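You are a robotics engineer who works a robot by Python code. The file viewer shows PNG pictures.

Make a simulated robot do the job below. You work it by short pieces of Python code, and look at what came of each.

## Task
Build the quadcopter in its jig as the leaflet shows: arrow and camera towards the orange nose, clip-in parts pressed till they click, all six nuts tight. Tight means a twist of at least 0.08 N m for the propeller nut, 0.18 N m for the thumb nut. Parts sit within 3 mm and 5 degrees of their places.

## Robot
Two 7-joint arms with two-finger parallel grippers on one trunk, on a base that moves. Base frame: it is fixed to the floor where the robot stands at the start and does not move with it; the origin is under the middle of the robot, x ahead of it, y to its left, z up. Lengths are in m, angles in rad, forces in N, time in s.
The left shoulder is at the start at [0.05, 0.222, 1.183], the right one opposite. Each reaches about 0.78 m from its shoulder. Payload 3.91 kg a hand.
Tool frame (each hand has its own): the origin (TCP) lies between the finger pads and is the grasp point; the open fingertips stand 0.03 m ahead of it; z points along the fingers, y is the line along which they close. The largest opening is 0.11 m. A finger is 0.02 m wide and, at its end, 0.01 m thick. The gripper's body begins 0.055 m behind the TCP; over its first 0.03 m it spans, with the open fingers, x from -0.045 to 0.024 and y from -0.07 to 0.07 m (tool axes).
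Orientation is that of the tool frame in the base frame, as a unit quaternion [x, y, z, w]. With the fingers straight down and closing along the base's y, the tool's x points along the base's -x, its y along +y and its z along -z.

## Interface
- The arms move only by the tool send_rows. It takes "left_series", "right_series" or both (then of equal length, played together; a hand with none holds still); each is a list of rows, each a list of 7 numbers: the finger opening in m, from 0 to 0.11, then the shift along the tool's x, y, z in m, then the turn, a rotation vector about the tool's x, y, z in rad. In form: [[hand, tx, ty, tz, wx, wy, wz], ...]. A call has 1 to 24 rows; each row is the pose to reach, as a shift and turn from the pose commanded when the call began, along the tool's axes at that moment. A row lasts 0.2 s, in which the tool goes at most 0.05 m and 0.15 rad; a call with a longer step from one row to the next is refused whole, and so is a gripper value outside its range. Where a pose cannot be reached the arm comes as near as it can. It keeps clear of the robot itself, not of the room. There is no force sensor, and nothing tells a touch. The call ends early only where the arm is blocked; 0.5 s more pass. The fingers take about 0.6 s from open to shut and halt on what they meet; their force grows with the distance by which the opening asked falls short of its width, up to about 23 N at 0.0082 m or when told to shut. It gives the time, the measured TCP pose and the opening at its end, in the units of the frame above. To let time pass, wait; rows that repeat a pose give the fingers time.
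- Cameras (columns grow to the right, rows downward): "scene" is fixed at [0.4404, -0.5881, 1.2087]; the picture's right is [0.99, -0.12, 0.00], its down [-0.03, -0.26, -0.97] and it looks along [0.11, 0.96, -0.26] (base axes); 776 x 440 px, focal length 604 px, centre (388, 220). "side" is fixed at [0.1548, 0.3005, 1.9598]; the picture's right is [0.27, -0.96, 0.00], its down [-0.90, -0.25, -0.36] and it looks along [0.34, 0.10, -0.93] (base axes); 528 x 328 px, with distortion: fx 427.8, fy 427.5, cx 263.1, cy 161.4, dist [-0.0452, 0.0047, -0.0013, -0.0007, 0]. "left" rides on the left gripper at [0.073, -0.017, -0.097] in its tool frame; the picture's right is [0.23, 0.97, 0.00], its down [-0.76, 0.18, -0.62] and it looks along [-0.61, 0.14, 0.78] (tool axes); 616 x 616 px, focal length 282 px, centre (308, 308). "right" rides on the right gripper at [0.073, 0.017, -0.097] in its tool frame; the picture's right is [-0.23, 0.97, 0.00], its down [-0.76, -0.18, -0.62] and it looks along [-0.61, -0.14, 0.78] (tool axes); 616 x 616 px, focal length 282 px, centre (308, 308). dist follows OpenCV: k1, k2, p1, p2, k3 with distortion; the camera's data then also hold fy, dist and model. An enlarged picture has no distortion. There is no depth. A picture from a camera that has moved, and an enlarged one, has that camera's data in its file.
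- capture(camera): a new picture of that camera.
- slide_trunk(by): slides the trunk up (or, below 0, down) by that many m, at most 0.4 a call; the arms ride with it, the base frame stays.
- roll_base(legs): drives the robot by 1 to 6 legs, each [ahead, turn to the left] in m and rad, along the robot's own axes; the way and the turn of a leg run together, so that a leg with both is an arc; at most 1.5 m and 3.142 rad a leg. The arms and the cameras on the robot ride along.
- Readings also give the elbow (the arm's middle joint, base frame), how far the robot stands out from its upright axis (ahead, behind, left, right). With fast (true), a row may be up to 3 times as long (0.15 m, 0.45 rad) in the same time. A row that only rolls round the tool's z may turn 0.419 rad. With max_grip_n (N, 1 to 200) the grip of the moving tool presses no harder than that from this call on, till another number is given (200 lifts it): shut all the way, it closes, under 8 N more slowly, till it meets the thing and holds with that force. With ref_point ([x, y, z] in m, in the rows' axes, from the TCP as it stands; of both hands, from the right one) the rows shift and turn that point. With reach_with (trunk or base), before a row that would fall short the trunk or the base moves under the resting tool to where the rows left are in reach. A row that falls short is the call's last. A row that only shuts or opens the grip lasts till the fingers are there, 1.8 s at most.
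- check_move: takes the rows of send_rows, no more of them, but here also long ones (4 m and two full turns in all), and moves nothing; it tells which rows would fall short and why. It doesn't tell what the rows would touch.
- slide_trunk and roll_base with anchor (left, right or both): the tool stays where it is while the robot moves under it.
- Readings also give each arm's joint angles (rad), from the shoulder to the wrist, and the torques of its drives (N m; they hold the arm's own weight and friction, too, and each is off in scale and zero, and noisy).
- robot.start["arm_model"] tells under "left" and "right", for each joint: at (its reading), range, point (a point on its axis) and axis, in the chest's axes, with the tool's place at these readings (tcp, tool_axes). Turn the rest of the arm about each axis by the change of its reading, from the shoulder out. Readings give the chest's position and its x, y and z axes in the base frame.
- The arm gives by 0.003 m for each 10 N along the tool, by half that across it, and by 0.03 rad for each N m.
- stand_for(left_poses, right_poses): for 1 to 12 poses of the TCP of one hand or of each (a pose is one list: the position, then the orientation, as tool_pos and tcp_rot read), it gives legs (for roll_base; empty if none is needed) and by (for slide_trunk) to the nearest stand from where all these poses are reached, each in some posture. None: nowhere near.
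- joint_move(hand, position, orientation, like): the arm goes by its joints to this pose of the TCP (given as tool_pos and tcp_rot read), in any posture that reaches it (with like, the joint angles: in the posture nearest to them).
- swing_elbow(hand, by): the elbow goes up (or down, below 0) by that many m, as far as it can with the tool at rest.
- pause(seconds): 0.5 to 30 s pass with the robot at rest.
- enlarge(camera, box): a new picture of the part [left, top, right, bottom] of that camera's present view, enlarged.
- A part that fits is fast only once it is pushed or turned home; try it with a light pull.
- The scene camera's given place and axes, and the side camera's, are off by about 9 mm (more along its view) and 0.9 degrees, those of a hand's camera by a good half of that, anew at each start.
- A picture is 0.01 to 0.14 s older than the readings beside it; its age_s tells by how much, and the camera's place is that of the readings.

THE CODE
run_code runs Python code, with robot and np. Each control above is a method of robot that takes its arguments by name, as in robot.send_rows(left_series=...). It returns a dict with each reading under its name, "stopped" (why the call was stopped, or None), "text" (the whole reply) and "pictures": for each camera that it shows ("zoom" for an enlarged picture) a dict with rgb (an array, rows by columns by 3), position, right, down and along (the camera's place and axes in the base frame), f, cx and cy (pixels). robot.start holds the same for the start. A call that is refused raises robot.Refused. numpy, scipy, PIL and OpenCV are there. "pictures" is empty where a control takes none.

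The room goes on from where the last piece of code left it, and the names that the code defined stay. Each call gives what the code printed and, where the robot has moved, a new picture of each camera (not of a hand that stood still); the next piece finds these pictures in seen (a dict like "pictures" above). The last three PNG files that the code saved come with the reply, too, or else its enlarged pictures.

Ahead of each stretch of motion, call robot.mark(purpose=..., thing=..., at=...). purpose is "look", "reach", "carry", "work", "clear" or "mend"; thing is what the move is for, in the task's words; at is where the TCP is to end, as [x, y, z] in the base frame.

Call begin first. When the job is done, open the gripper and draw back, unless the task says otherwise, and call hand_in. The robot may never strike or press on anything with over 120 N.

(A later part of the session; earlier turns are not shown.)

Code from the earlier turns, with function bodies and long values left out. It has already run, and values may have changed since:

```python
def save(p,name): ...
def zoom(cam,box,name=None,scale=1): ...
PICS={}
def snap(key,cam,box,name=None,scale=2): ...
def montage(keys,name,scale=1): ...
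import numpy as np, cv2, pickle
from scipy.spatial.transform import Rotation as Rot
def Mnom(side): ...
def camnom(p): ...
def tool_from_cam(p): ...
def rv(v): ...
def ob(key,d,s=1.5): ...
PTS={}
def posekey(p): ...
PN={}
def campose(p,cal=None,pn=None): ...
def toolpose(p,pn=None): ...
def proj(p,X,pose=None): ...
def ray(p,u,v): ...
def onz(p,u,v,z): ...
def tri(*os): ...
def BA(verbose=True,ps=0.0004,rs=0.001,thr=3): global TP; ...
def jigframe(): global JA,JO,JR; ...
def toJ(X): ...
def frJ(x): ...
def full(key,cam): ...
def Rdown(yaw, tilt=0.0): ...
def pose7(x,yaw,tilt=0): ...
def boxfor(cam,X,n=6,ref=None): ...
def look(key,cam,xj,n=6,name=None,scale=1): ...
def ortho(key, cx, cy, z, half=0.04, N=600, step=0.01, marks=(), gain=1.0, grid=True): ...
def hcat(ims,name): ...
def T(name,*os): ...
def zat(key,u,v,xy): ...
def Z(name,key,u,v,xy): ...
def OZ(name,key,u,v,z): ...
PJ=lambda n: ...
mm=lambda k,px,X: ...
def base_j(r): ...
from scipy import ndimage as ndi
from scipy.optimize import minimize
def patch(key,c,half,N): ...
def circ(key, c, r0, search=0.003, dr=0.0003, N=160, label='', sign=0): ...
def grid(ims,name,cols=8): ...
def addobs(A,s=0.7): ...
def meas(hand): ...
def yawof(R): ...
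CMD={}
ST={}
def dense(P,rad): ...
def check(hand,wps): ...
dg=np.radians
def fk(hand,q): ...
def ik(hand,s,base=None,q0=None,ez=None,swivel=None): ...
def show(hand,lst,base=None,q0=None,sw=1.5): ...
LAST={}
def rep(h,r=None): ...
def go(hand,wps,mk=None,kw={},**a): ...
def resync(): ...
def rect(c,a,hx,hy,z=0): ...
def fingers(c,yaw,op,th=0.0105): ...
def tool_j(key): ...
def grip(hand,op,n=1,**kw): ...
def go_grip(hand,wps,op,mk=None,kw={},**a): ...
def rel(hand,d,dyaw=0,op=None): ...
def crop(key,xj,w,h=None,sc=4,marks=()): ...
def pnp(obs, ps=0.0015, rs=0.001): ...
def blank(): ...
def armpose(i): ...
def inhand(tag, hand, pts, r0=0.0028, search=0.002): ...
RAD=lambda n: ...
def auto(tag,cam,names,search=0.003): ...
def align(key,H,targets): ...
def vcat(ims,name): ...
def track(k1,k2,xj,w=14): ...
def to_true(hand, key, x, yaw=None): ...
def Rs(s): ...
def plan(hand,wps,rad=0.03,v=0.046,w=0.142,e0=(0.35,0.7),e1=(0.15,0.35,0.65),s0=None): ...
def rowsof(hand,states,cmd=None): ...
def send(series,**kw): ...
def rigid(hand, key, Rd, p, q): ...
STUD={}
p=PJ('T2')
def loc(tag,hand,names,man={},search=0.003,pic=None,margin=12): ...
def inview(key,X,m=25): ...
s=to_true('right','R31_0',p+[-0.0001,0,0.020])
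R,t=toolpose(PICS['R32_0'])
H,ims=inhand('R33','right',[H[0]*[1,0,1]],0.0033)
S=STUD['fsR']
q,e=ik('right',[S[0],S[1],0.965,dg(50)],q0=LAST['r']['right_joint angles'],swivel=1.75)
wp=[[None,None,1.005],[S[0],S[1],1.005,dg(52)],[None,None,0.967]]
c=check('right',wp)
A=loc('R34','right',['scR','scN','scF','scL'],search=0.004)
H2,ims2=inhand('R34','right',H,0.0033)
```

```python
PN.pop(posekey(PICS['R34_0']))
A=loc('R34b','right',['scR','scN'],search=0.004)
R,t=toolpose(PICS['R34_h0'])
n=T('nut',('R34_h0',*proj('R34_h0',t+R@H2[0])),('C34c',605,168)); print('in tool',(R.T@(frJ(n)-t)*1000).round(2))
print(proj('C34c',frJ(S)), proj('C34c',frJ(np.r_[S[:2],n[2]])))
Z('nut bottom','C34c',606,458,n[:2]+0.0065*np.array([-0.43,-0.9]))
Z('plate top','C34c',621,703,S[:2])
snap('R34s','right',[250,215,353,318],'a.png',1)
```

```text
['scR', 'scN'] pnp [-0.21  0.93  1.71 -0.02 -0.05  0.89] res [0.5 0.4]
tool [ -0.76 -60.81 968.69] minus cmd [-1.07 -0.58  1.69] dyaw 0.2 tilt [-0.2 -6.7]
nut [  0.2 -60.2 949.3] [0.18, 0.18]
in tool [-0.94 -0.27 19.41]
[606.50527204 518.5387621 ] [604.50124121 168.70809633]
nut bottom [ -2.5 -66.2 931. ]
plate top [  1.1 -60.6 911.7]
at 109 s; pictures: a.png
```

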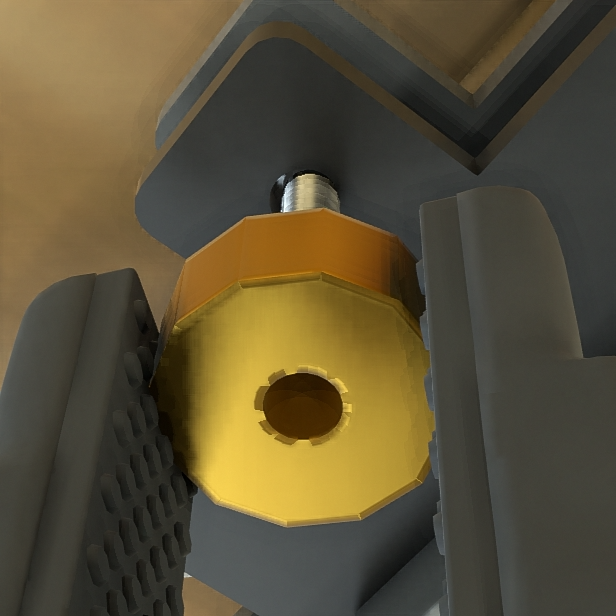

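```python
go('right',[rel('right',[0.4,-0.1,-10.5])],('work','the first thumb nut'),v=0.004,e0=(0.6,),e1=(0.5,))
look('C35','scene',[0,-0.06,0.93],6); crop('C35',[0,-0.06,0.93],300,220,4).save('b.png')
```

```text
right t=109.8 cmd [  0.7 -60.3 956.5] 52.0 err [-0.8 -1.7  0.3] [ 1.7 -5.8  5.1] open 0.0238 q [1.663, 0.935, -1.805, 1.953, -1.585, 1.401, -2.714] tq [9.6, 0.05, 5.83, 0.11, 0.05, -0.08, 0.04]
at 110 s; pictures: scene, right, side, b.png
```

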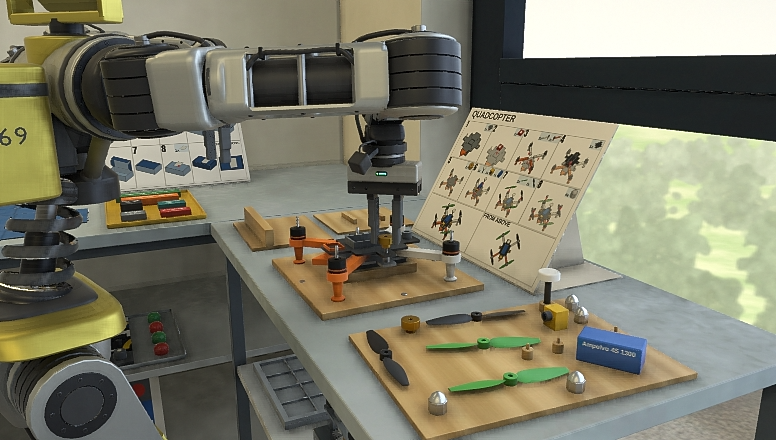

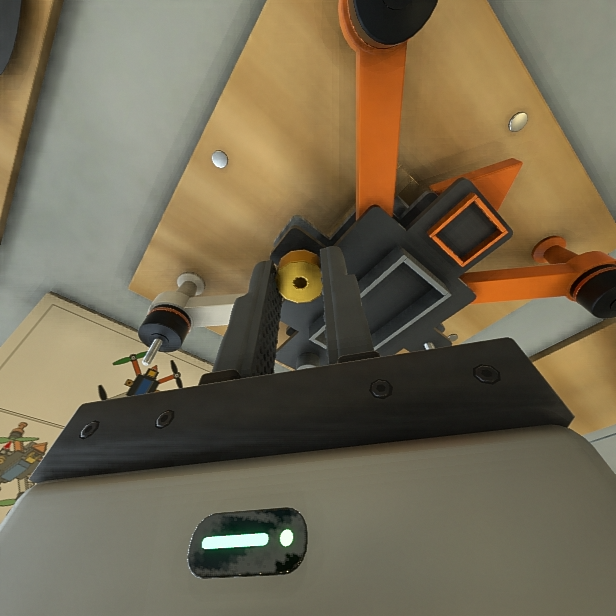

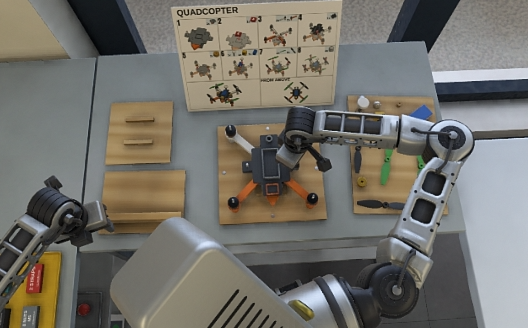

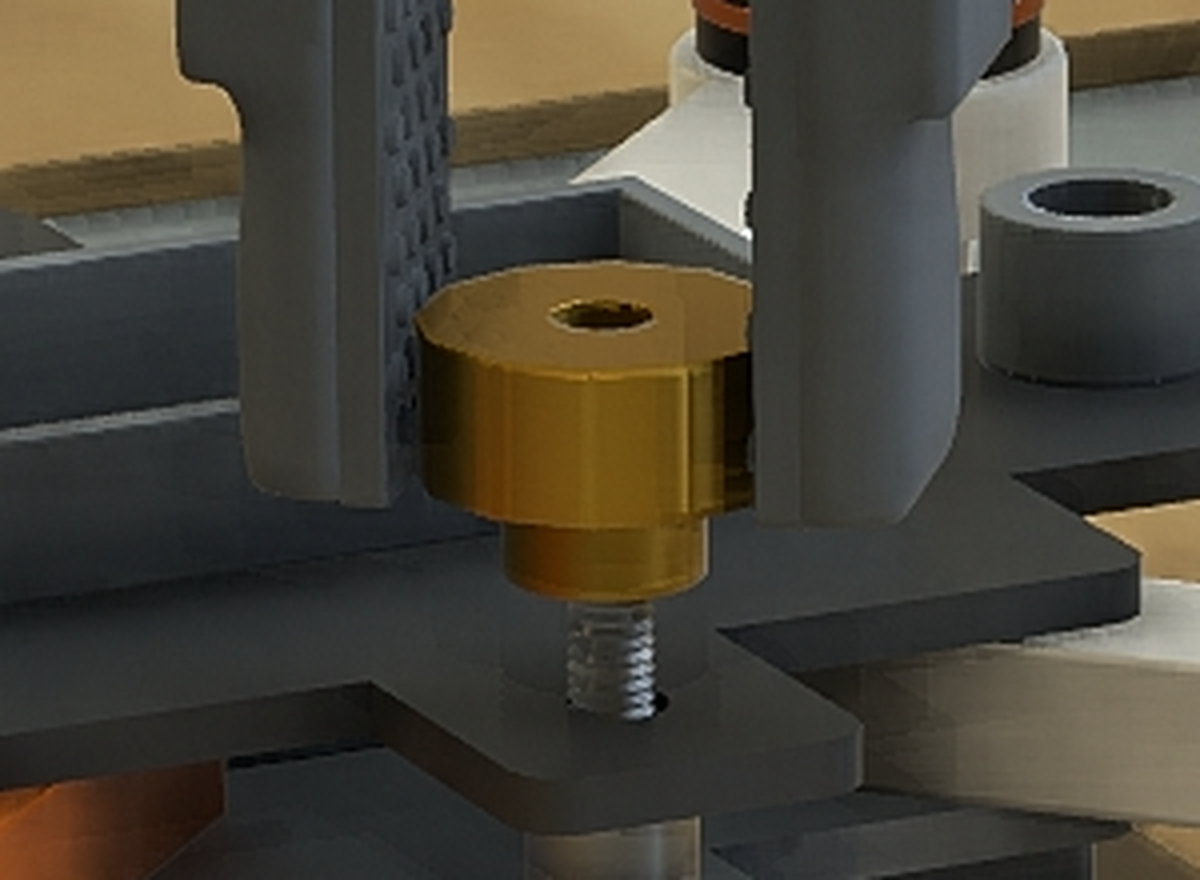

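```python
go('right',[rel('right',[0.2,0,-4.5])],('work','the first thumb nut'),v=0.004,e0=(),e1=(0.5,))
look('C36','scene',[0,-0.06,0.93],6); crop('C36',[0,-0.06,0.93],300,220,4).save('b.png')
```

```text
right t=110.5 cmd [  0.9 -60.3 952. ] 52.0 err [-2.6 -2.1  0.9] [-1.6 -8.8  2.3] open 0.0238 q [1.656, 0.935, -1.808, 1.957, -1.595, 1.395, -2.709] tq [8.77, -0.43, 5.25, 1.11, 0.48, -0.29, 0.02]
at 111 s; pictures: scene, right, side, b.png
```

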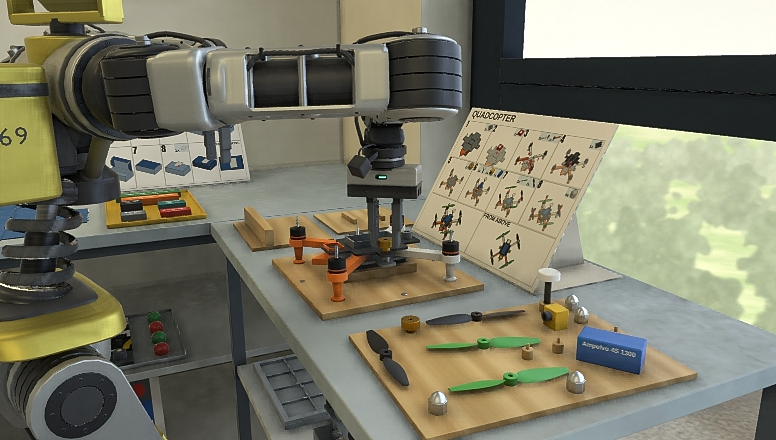

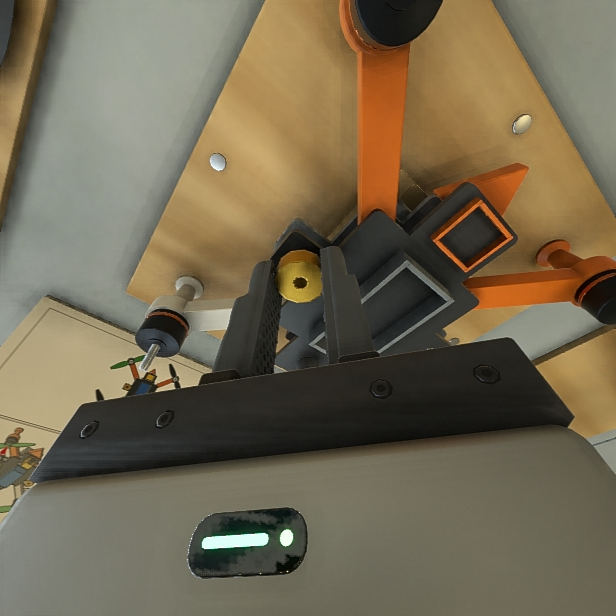

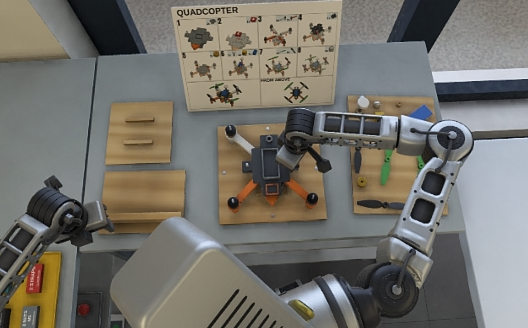

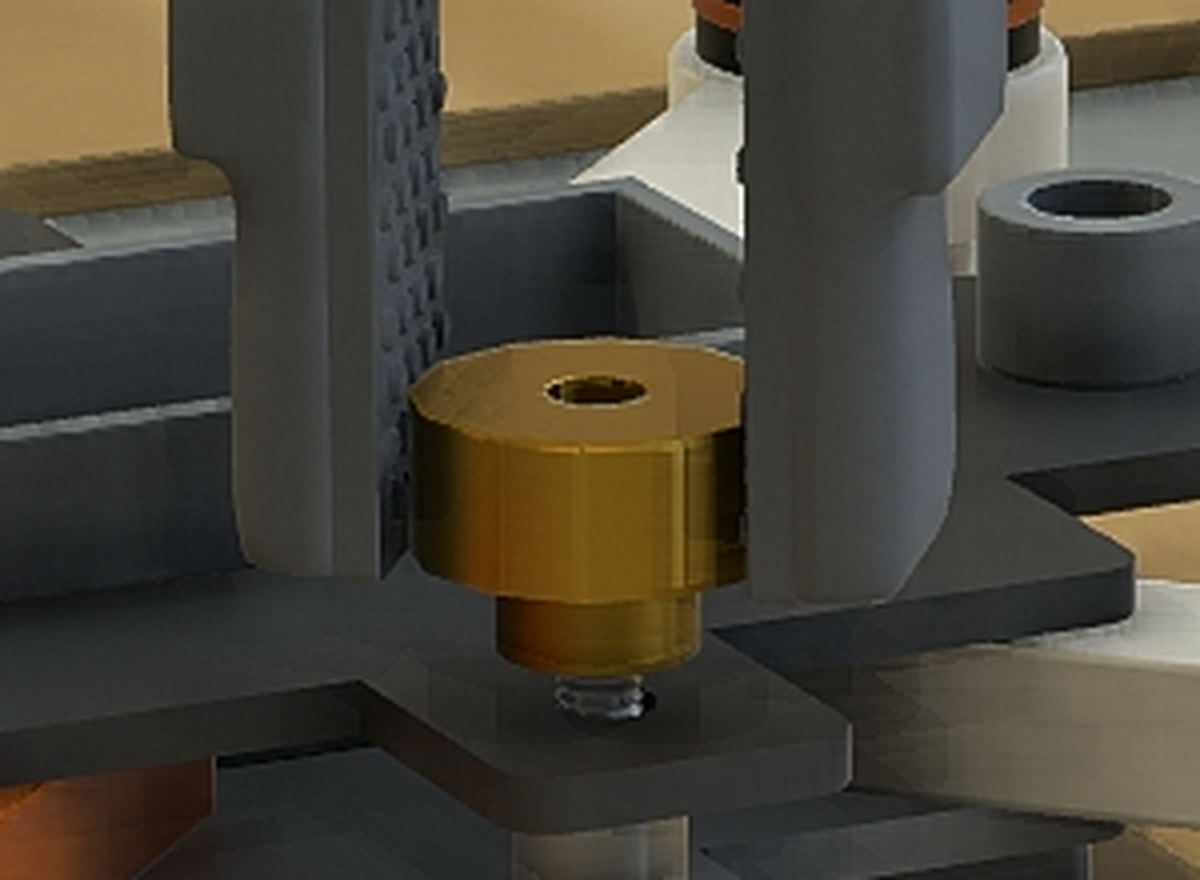

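```python
def rowsof(hand,states,cmd=None):
    R0,t0=cmd or CMD[hand]; rows=[]; wp=np.zeros(3)
    for s in states:
        w=Rot.from_matrix(R0.T@Rs(s)).as_rotvec(); n=np.linalg.norm(w)
        if n>1e-6 and np.linalg.norm(wp)>2: w=min([w+2*np.pi*k*w/n for k in(-2,-1,0,1,2)],key=lambda x:np.linalg.norm(x-wp))
        wp=w; rows.append([float(np.clip(s[4],0,0.11))]+[round(float(x),6) for x in np.r_[R0.T@(frJ(s[:3])-t0),w]])
    return rows
def spin_states(s0,dyaw,dz=0,ecc=(0,0),w=0.41,e0=(0.5,),e1=(0.25,0.6),recenter=None):
    n=1
    while True:
        st=np.ones(n)
        for i,e in enumerate(e0[:n]): st[i]=min(st[i],e)
        for i,e in enumerate(e1[:n]): st[n-1-i]=min(st[n-1-i],e)
        if st.sum()*w>=abs(dyaw): break
        n+=1
    f=np.cumsum(st)/st.sum(); E=lambda y:JR.T@Rdown(y)@np.array([ecc[0],ecc[1],0]); out=[]
    for x in f:
        s=np.array(s0,float); s[3]+=dyaw*x; s[:3]+=E(s0[3])-E(s[3]); s[2]+=dz*x
        if recenter is not None: s[:3]+=np.array(recenter)*x
        out.append(s)
    return out
robot.mark(purpose='work',thing='the first thumb nut',at=[round(float(v),4) for v in frJ(ST['right'][:3])])
ECC=(-0.00095,-0.00025)
r=send({'right':spin_states(ST['right'],-5.55,-0.0015,ECC)})
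look('C37','scene',[0,-0.06,0.93],6); crop('C37',[0,-0.06,0.93],300,220,4).save('b.png')
```

```text
right t=114.1 cmd [  1.5 -60.7 950.5] -266.0 err [-0.  -1.1  0.8] [  1.3 -11.6   1.5] open 0.0237 q [1.607, 0.944, -1.751, 1.948, -1.613, 1.421, 2.831] tq [8.8, -0.11, 5.16, 0.1, 0.0, -0.03, 0.05]
at 114 s; pictures: scene, right, side, b.png
```

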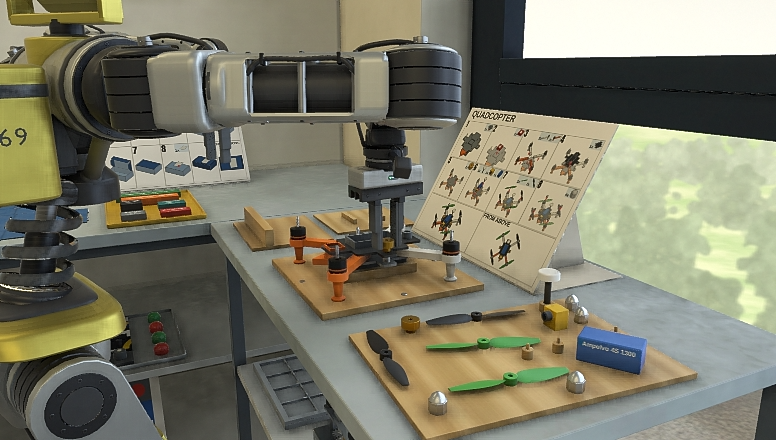

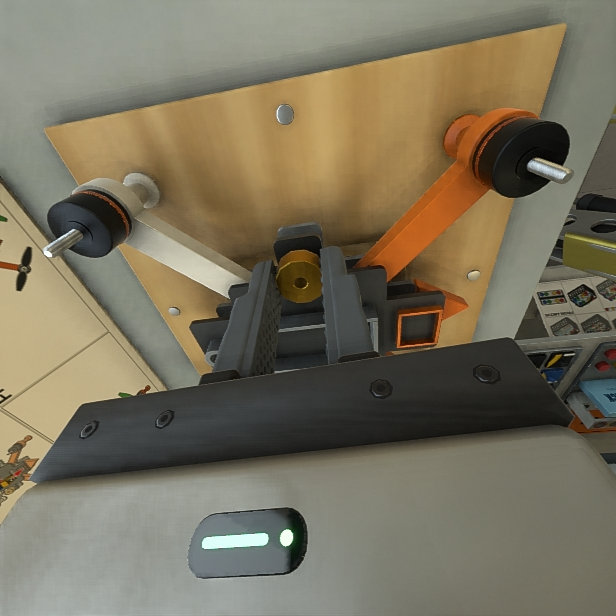

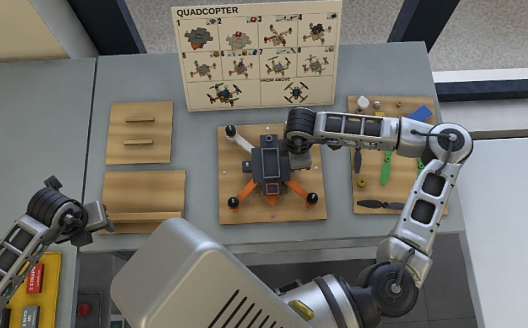

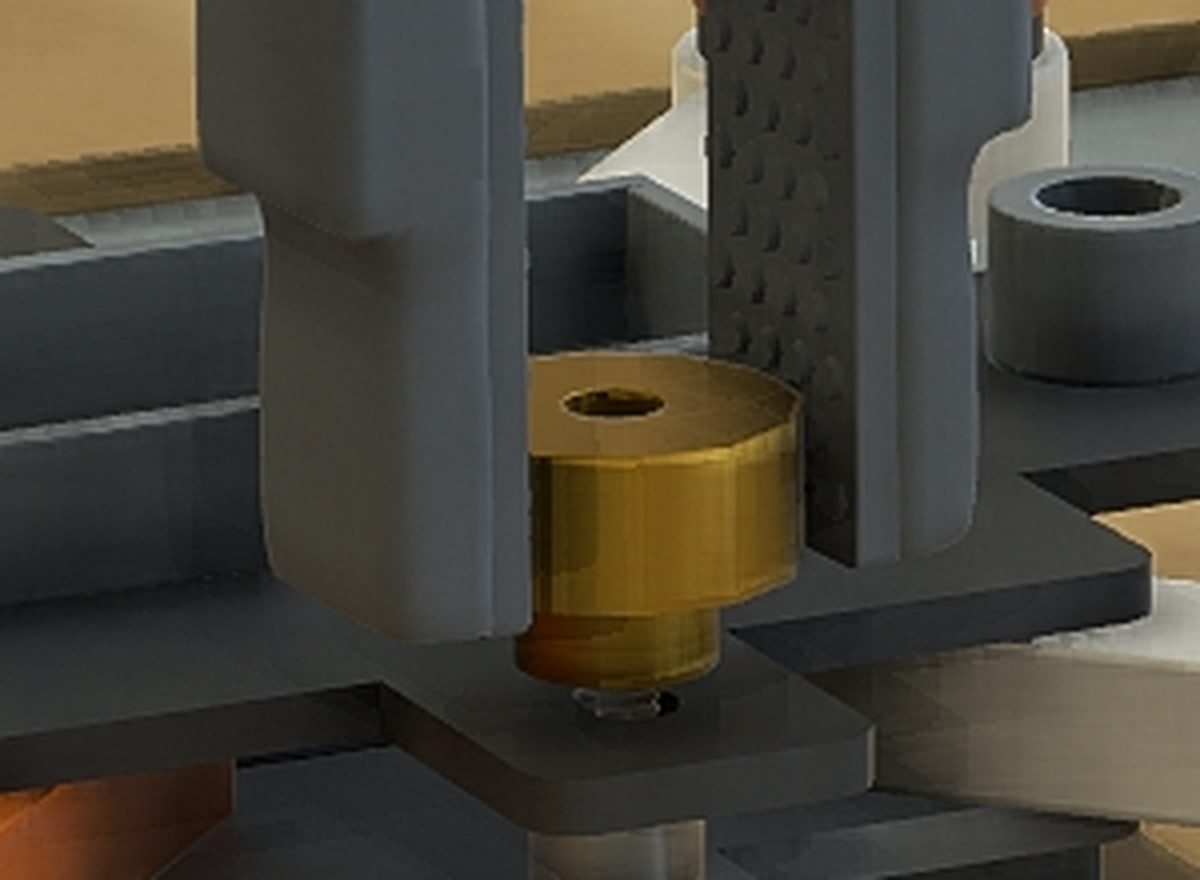

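```python
def setop(s,op): s=np.array(s,float); s[4]=op; return s
def rewind(hand,ang,op,gripop,recenter=None,dz=0):
    s=setop(ST[hand],op); st=[s]+spin_states(s,ang,dz,recenter=recenter,e0=(0.6,),e1=(0.4,))
    return send({hand:st+[setop(st[-1],gripop)]})
def stroke(hand,ang,dz,ecc=(0,0),**k): return send({hand:spin_states(ST[hand],-ang,dz,ecc,**k)})
rc=JR.T@Rs(ST['right'])@np.r_[ECC,0]
s=setop(ST['right'],0.034); print(robot.check_move(right_series=rowsof('right',spin_states(s,dg(330),w=0.8)))['text'])
rewind('right',dg(330),0.034,0.0195,rc)
look('C38','scene',[0,-0.06,0.93],6); snap('R38','right',[250,215,353,318],None,1)
stroke('right',dg(330),-0.00092)
look('C39','scene',[0,-0.06,0.93],6); snap('R39','right',[250,215,353,318],None,1)
hcat([crop(k,[0,-0.06,0.922],160,140,4) for k in('C38','C39')],'b.png'); montage(['R38','R39'],'a.png',0.7)
```

```text
every row is in reach
right t=118.6 cmd [  1.7 -59.7 950.5] 64.0 err [-1.  -0.7  0.1] [ 4.1 -4.8  6.2] open 0.0251 q [1.637, 0.932, -1.808, 1.943, -1.604, 1.379, -2.929] tq [9.95, 0.18, 5.85, -0.12, 0.01, -0.01, 0.02]
right t=122.2 cmd [  1.7 -59.7 949.6] -266.0 err [-1.1 -1.6  0.3] [-0.7 -5.6 -4. ] open 0.0236 q [1.616, 0.937, -1.772, 1.946, -1.613, 1.408, 2.843] tq [9.97, -0.43, 6.1, 0.08, -0.09, -0.59, 0.08]
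at 122 s; pictures: scene, side, b.png, a.png
```

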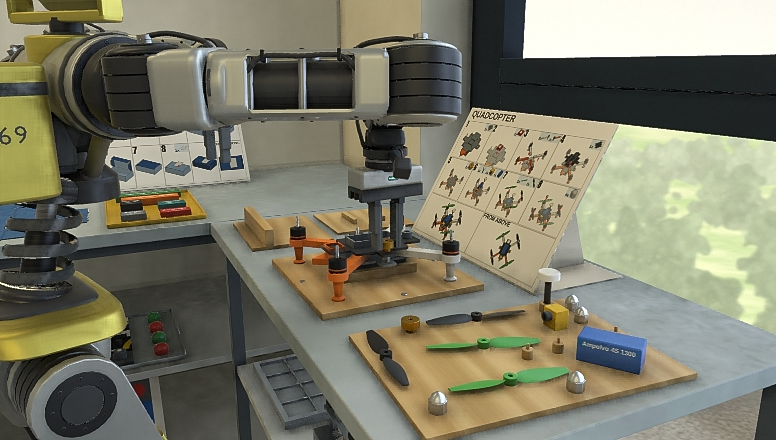

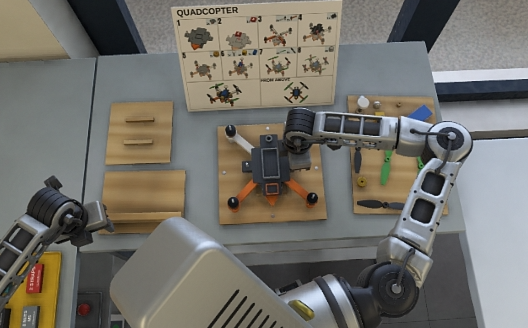

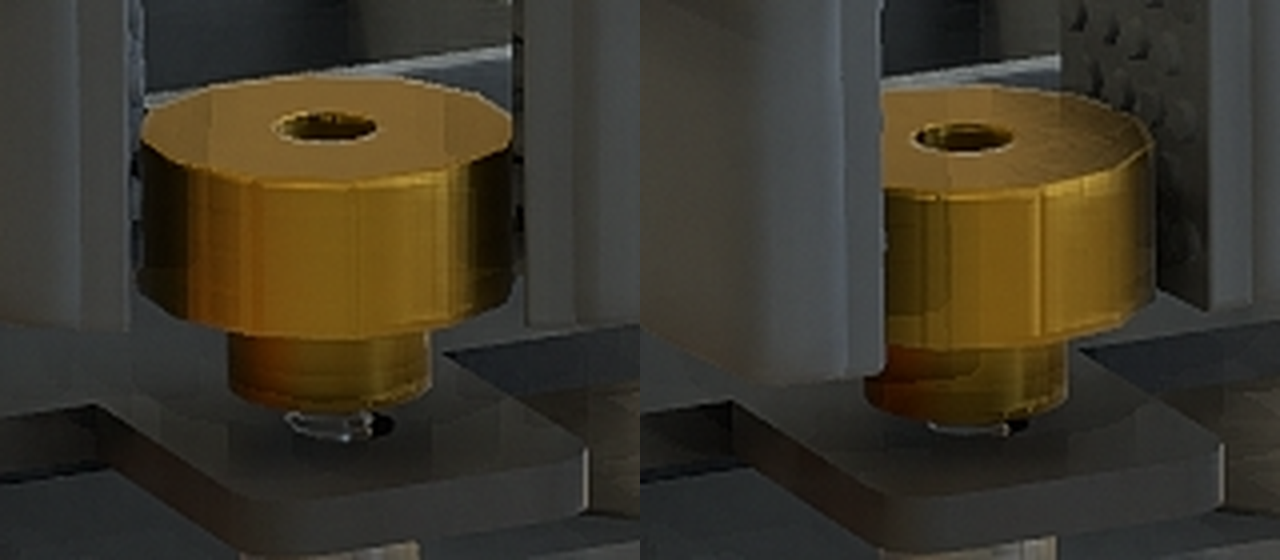

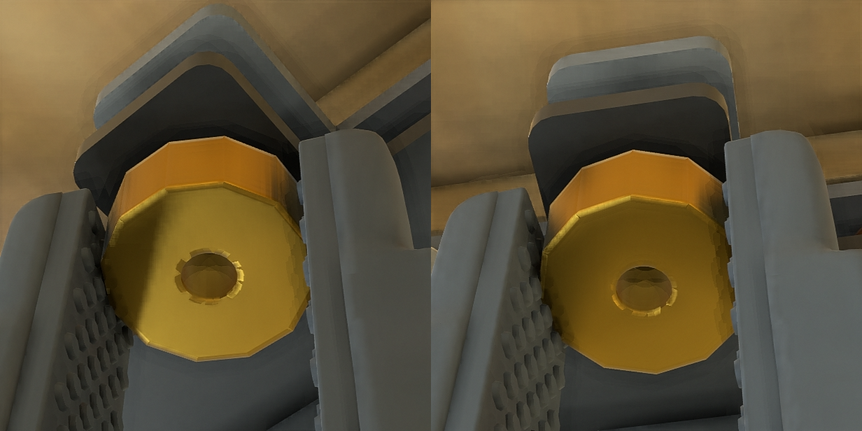

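```python
for i in (40,41):
    rewind('right',dg(330),0.034,0.0185)
    stroke('right',dg(330),-0.00092)
    look('C%d'%i,'scene',[0,-0.06,0.93],6); snap('R%d'%i,'right',[250,215,353,318],None,1)
    if abs(LAST['r']['right_joint torques'][6])>0.2: break
hcat([crop(k,[0,-0.06,0.922],160,140,4) for k in('C40','C41') if k in PICS],'b.png'); montage([k for k in('R40','R41') if k in PICS],'a.png',0.7)
```

```text
right t=126.6 cmd [  1.7 -59.7 949.6] 64.0 err [-1.3 -0.6  0.9] [ 3.4 -2.9  4.9] open 0.0251 q [1.625, 0.93, -1.798, 1.937, -1.607, 1.384, -2.929] tq [10.05, -0.06, 5.41, 0.26, 0.17, -0.06, -0.07]
right t=130.2 cmd [  1.7 -59.7 948.7] -266.0 err [-0.9 -2.  -0.1] [ 0.5 -7.2 -4. ] open 0.0236 q [1.587, 0.939, -1.749, 1.944, -1.63, 1.414, 2.84] tq [10.15, 0.12, 6.31, 0.74, -0.07, -0.64, 0.11]
right t=134.8 cmd [  1.7 -59.7 948.7] 64.0 err [-1.3 -1.5  0.7] [ 6.8 -5.9  4.9] open 0.025 q [1.634, 0.934, -1.806, 1.943, -1.606, 1.377, -2.927] tq [10.19, 0.43, 5.28, 0.63, 0.07, -0.04, -0.16]
right t=138.5 cmd [  1.7 -59.7 947.7] -266.0 err [-0.7 -2.   0.9] [ 2.4 -3.2 -1.3] open 0.0235 q [1.593, 0.937, -1.756, 1.941, -1.621, 1.408, 2.836] tq [10.4, -0.07, 5.61, 0.45, -0.01, 0.01, 0.02]
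at 139 s; pictures: scene, side, b.png, a.png
```

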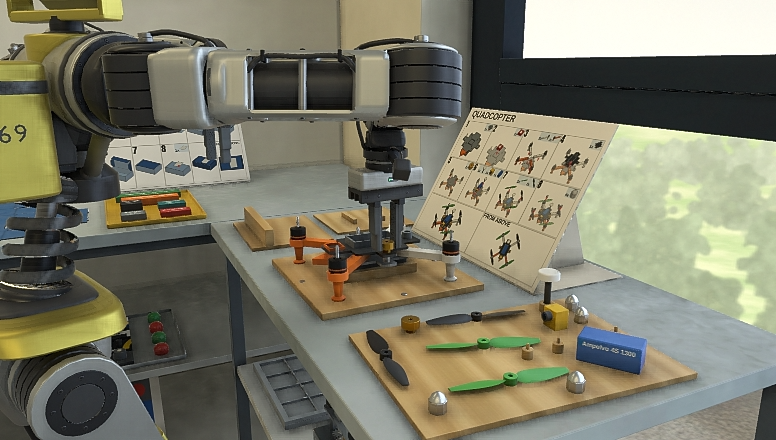

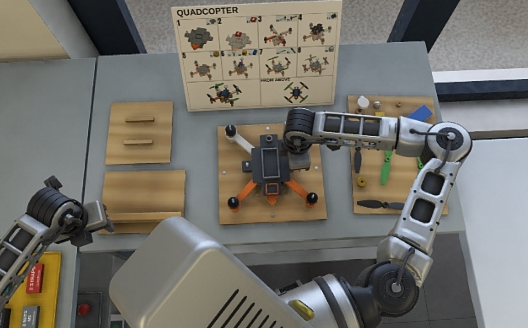

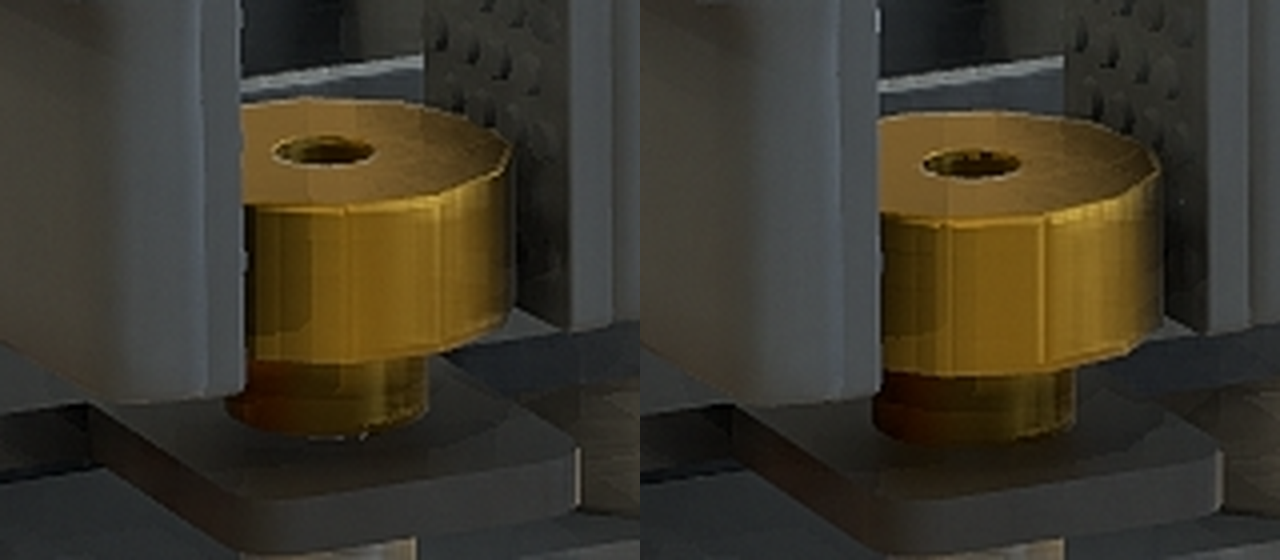

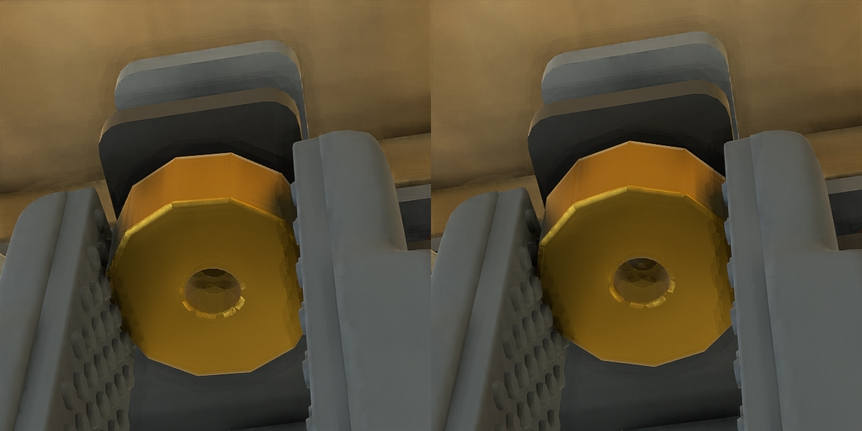

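```python
rewind('right',dg(300),0.034,0.0185)
def tq7(): return LAST['r']['right_joint torques'][6]
stroke('right',dg(100),-0.0003)
tot=100
while tot<290 and tq7()<0.25:
    stroke('right',dg(38),-0.00005,e0=(0.7,),e1=(0.5,)); tot+=38
print(tot)
look('C42','scene',[0,-0.06,0.93],6); snap('R42','right',[250,215,353,318],'a.png',1)
hcat([crop(k,[0,-0.06,0.922],160,140,4) for k in('C41','C42')],'b.png')
```

```text
right t=142.8 cmd [  1.7 -59.7 947.7] 34.0 err [-0.9 -0.7  1.2] [ 5.3 -9.4  4.6] open 0.0253 q [1.642, 0.932, -1.812, 1.946, -1.607, 1.379, -2.4] tq [10.44, 0.41, 5.74, 0.47, 0.07, -0.1, -0.04]
right t=144.6 cmd [  1.7 -59.7 947.4] -66.0 err [-0.6 -2.   1.3] [ 3.1 -5.5 -3.6] open 0.0252 q [1.628, 0.934, -1.798, 1.941, -1.607, 1.388, -0.651] tq [10.46, -0.73, 5.94, -0.37, -0.09, -0.58, -0.01]
right t=145.6 cmd [  1.7 -59.7 947.4] -104.0 err [-0.9 -1.9  1.1] [-2.6 -3.7  3.4] open 0.0252 q [1.611, 0.93, -1.785, 1.939, -1.62, 1.395, 0.009] tq [10.81, -0.47, 6.19, 0.76, -0.05, -0.55, 0.07]
right t=146.6 cmd [  1.7 -59.7 947.3] -142.0 err [-1.1 -0.3 -0.4] [-1.3 -4.3 -1.7] open 0.0252 q [1.627, 0.93, -1.792, 1.944, -1.611, 1.396, 0.679] tq [10.39, -0.95, 5.56, 0.98, 0.16, -0.55, 0.15]
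right t=147.8 cmd [  1.7 -59.7 947.3] -180.0 err [-0.2 -1.9  0.1] [ 4.9 -6.9 -3.6] open 0.0242 q [1.6, 0.939, -1.759, 1.941, -1.62, 1.405, 1.335] tq [9.89, -0.25, 5.5, 1.23, 0.5, -0.4, -0.09]
right t=148.9 cmd [  1.7 -59.7 947.2] -218.0 err [-1.4 -1.1  1.7] [ 4.3 -4.6  5. ] open 0.0252 q [1.607, 0.937, -1.77, 1.944, -1.618, 1.401, 1.995] tq [9.88, -1.0, 6.17, -0.41, -0.01, -0.37, 0.16]
right t=150.1 cmd [  1.7 -59.7 947.2] -256.0 err [-1.  -0.7  1.6] [ 1.2 -4.3  3.6] open 0.0252 q [1.585, 0.935, -1.754, 1.941, -1.628, 1.405, 2.66] tq [10.53, -0.33, 5.86, 0.29, -0.04, 0.09, 0.19]
290
at 150 s; pictures: scene, right, side, a.png, b.png
```

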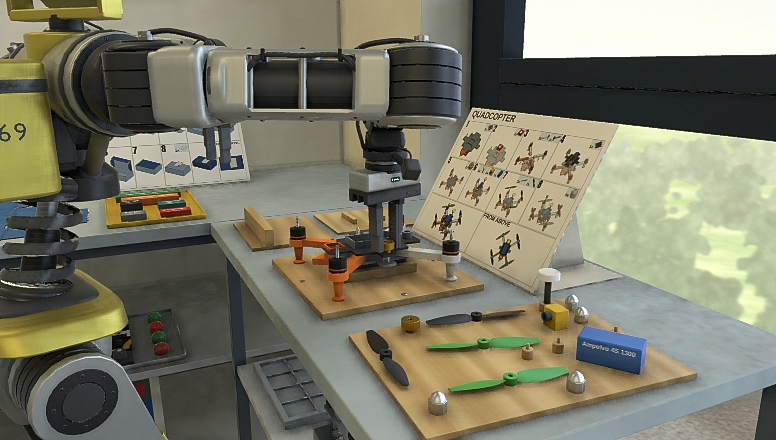

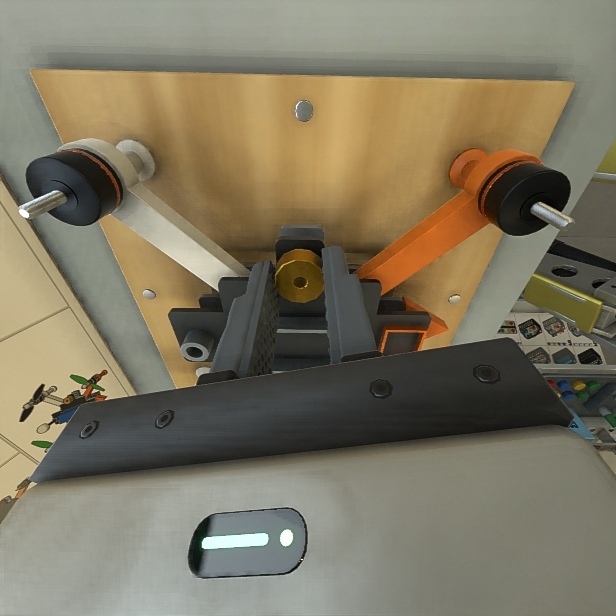

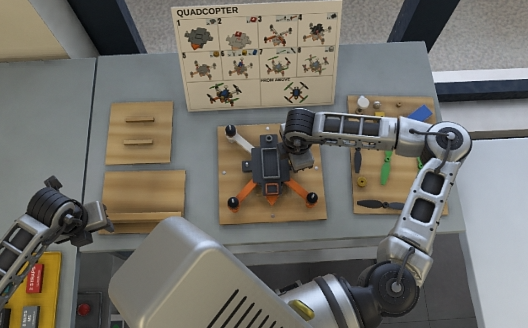

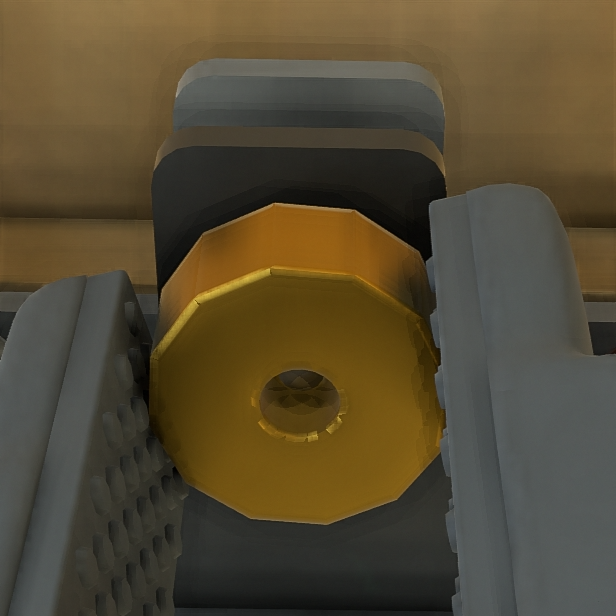

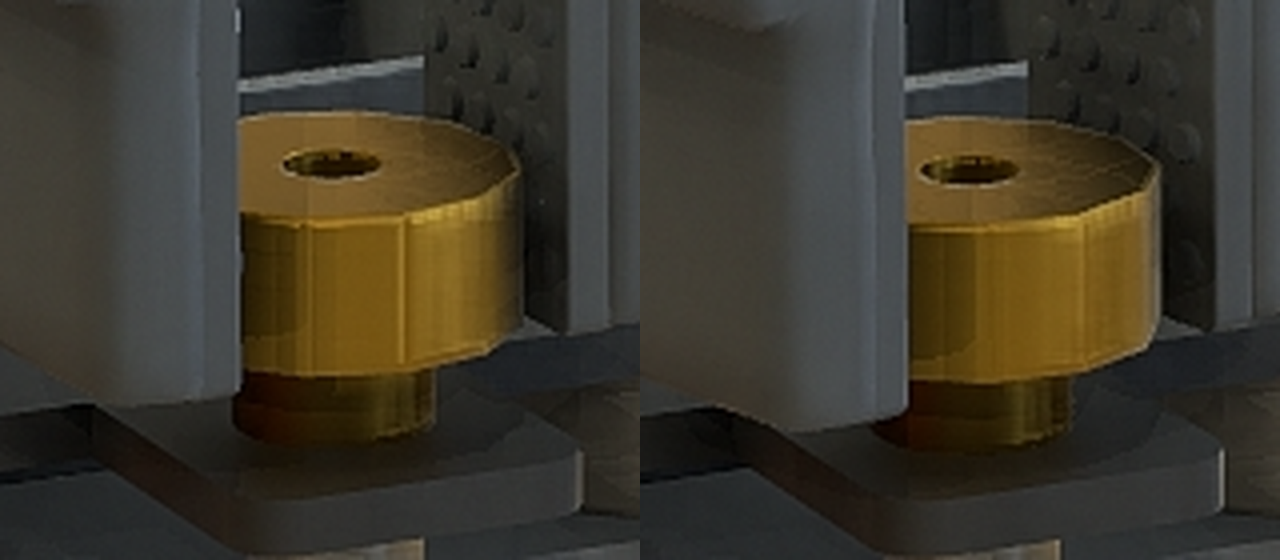

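```python
grip('right',0.0)
stroke('right',dg(16),0,e0=(0.3,0.3),e1=(0.3,))
snap('R43','right',[250,215,353,318],'a.png',1)
def tqs(n=3):
    v=[]
    for i in range(n):
        r=robot.capture(camera='right'); v.append(r.get('right_joint torques'))
    return v
print(tqs(1))
```

```text
right t=150.6 cmd [  1.7 -59.7 947.2] -256.0 err [-1.  -0.7  1.6] [ 2.7 -2.9  1.9] open 0.0245 q [1.585, 0.935, -1.754, 1.941, -1.628, 1.405, 2.66] tq [10.13, -0.06, 5.53, 0.41, -0.01, 0.09, -0.01]
right t=151.6 cmd [  1.7 -59.7 947.2] -272.0 err [-1.3 -0.3  0.3] [-1.6 -1.1  7.4] open 0.0248 q [1.574, 0.932, -1.74, 1.937, -1.632, 1.415, 2.936] tq [10.31, 0.28, 6.09, 0.05, -0.18, -0.22, 0.07]
[None]
at 152 s; pictures: scene, right, side, a.png
```

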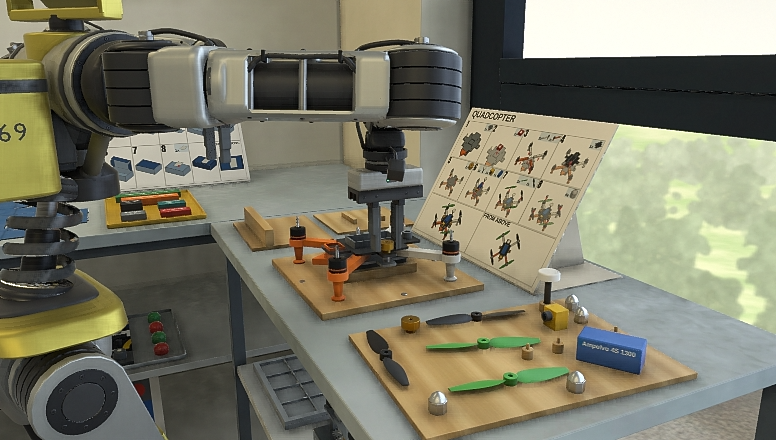

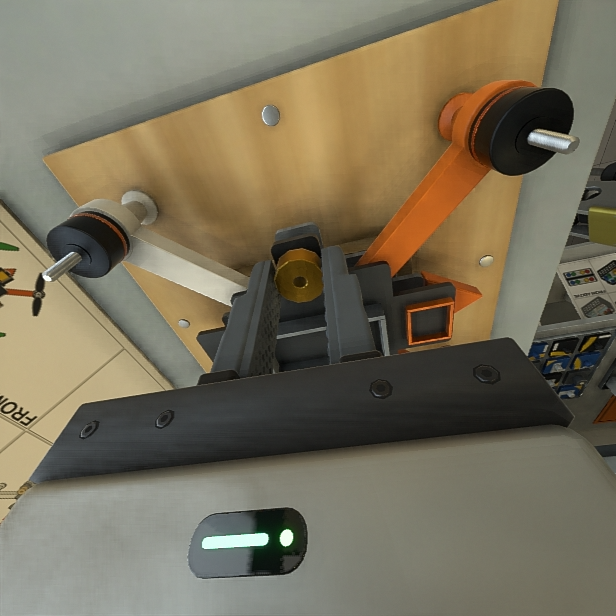

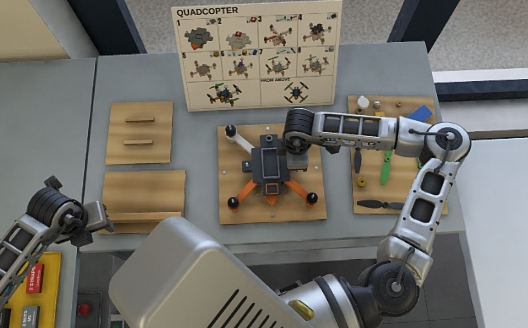

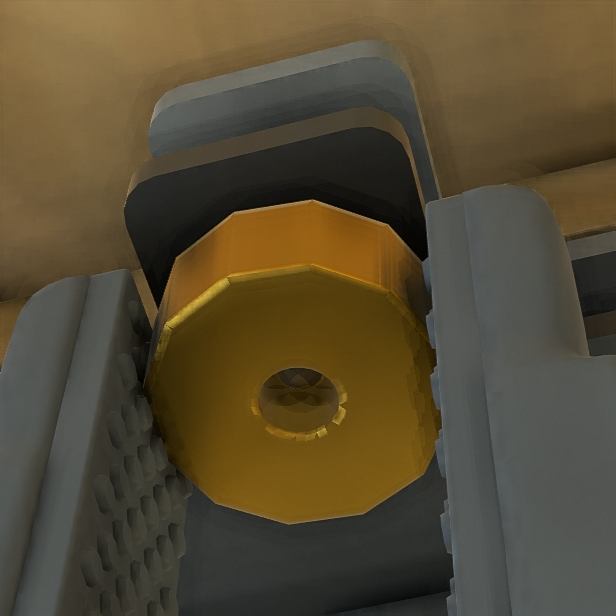

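```python
def polyang(key,c,n,rc,search=0.003):
    # heading of a regular n-gon's corners (top face at c), by its edges
    half=rc+search+0.001; N=400; im=patch(key,c,half,N); s=N/2/half; f=np.log(im.astype(float)+25).mean(-1)
    gy=ndi.gaussian_filter(f,1.2,order=(1,0)); gx=ndi.gaussian_filter(f,1.2,order=(0,1))
    tt=np.linspace(-0.85,0.85,9)
    def sc(x):
        a=x[2]+np.pi/n+2*np.pi*np.arange(n)/n; ap=x[3]*np.cos(np.pi/n); hl=x[3]*np.sin(np.pi/n)
        X=x[0]+ap*np.cos(a)[:,None]-hl*tt*np.sin(a)[:,None]; Y=x[1]+ap*np.sin(a)[:,None]+hl*tt*np.cos(a)[:,None]
        v=N/2-.5-X*s/1000; u=N/2-.5-Y*s/1000
        g=-ndi.map_coordinates(gy,[v,u],order=1)*np.cos(a)[:,None]-ndi.map_coordinates(gx,[v,u],order=1)*np.sin(a)[:,None]
        return np.sqrt(np.abs(g.mean(1))+1e-4).mean()
    best=max(((sc([x,y,a,rc*1000]),x,y,a) for x in np.arange(-search,search,0.0004)*1000 for y in np.arange(-search,search,0.0004)*1000 for a in np.arange(0,2*np.pi/n,0.07)))
    o=minimize(lambda x:-sc(x),list(best[1:])+[rc*1000],method='Nelder-Mead',options=dict(initial_simplex=np.array(list(best[1:])+[rc*1000])+np.r_[np.zeros((1,4)),np.diag([.2,.2,.03,.1])])); x=o.x
    cc=np.array(c)+[x[0]/1000,x[1]/1000,0]; a=x[2]+2*np.pi*np.arange(n+1)/n
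    I=ortho(key,c[0],c[1],c[2],half,N,0.005,[np.c_[cc[0]+x[3]/1000*np.cos(a),cc[1]+x[3]/1000*np.sin(a)]],gain=1.4,grid=False)
    return cc,np.degrees(x[2])%(360/n),x[3],I
ims=[]
for k in('R41','R42','R43'):
    cc,an,rr,I=polyang(k,np.array([0.0006,-0.0603,0.9298]),12,0.0128,0.002); print(k,(cc*1000).round(1),round(an,1),round(rr,2)); ims.append(I)
hcat(ims,'a.png')
for i in range(3): r=robot.pause(seconds=0.5); print(r['right_joint torques'],r['right_opening'])
```

```text
R41 [ -0.5 -61.4 929.8] 25.5 12.83
R42 [  0.6 -62.4 929.8] 8.5 12.99
R43 [  1.5 -61.  929.8] 9.1 12.73
[10.82, 0.18, 5.89, 0.03, -0.28, -0.27, 0.01] 0.0244
[10.21, 0.14, 5.89, 0.12, -0.21, -0.2, -0.02] 0.0244
[10.74, 0.3, 5.53, -0.01, -0.22, -0.17, 0.03] 0.0244
at 153 s; pictures: scene, side, a.png
```

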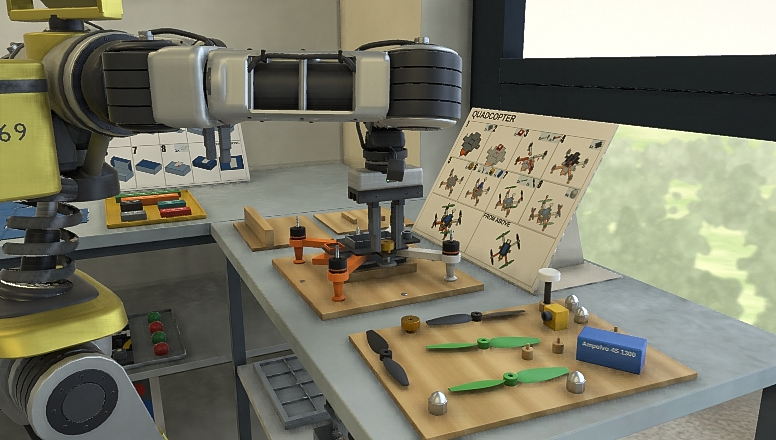

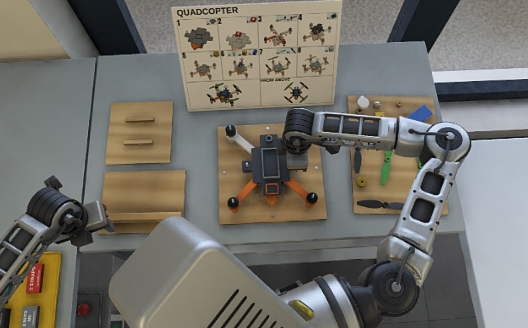

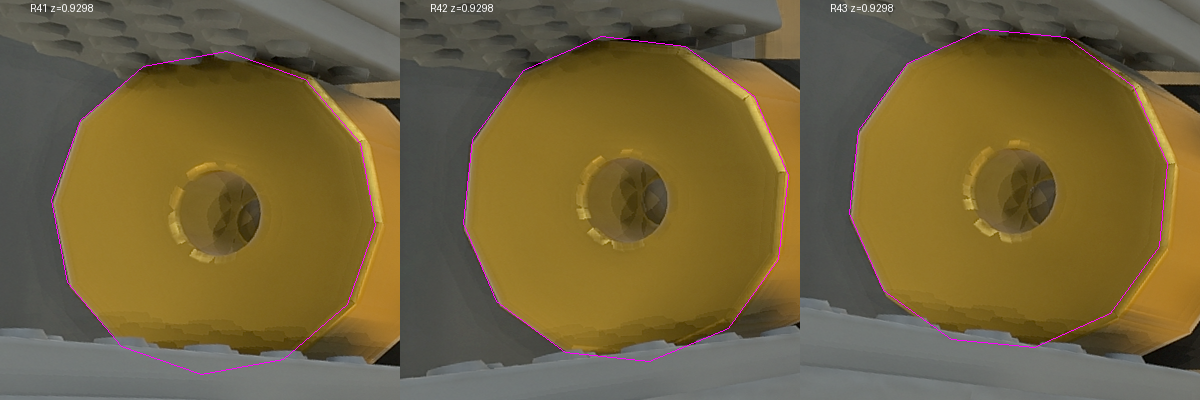

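```python
rewind('right',dg(86),0.034,0.0)
for a_ in (9,30,30):
    stroke('right',dg(a_),0,e0=(0.4,),e1=(0.4,))
    snap('R44_%d'%round(np.degrees(ST['right'][3])),'right',[250,215,353,318],None,1)
ims=[]
for k in [k for k in PICS if k.startswith('R44_')]:
    cc,an,rr,I=polyang(k,np.array([0.0006,-0.0608,0.9298]),12,0.0128,0.002); print(k,(cc*1000).round(1),round(an,1),round(rr,2)); ims.append(I)
hcat(ims,'a.png')
```

```text
right t=155.2 cmd [  1.7 -59.7 947.2] -186.0 err [-2.4 -1.   0.1] [ 2.  -0.4  4.4] open 0.0239 q [1.597, 0.935, -1.768, 1.941, -1.621, 1.398, 1.435] tq [10.19, 0.37, 5.37, 0.21, 0.02, 0.03, -0.01]
right t=155.8 cmd [  1.7 -59.7 947.2] -195.0 err [-2.4 -1.4  0.1] [-0.6 -1.9 10.9] open 0.0235 q [1.592, 0.934, -1.763, 1.939, -1.623, 1.403, 1.583] tq [9.84, 0.11, 5.97, -0.12, -0.05, -0.29, 0.27]
right t=156.7 cmd [  1.7 -59.7 947.2] -225.0 err [-1.6 -2.  -0.4] [ 1.3 -5.5 11. ] open 0.0252 q [1.604, 0.937, -1.773, 1.943, -1.623, 1.398, 2.11] tq [10.65, 0.55, 5.98, 0.46, -0.03, -0.57, 0.24]
right t=157.6 cmd [  1.7 -59.7 947.2] -255.0 err [-1.5 -2.5  0.3] [-0.3 -8.5 13.9] open 0.0236 q [1.583, 0.939, -1.747, 1.946, -1.632, 1.41, 2.632] tq [10.29, 0.4, 6.27, -0.41, -0.14, -0.45, 0.38]
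R44_-195 [  0.9 -61.6 929.8] 8.3 12.77
R44_-225 [ -0.1 -60.6 929.8] 25.9 12.77
R44_-255 [  0.1 -61.5 929.8] 27.2 12.72
at 158 s; pictures: scene, right, side, a.png
```

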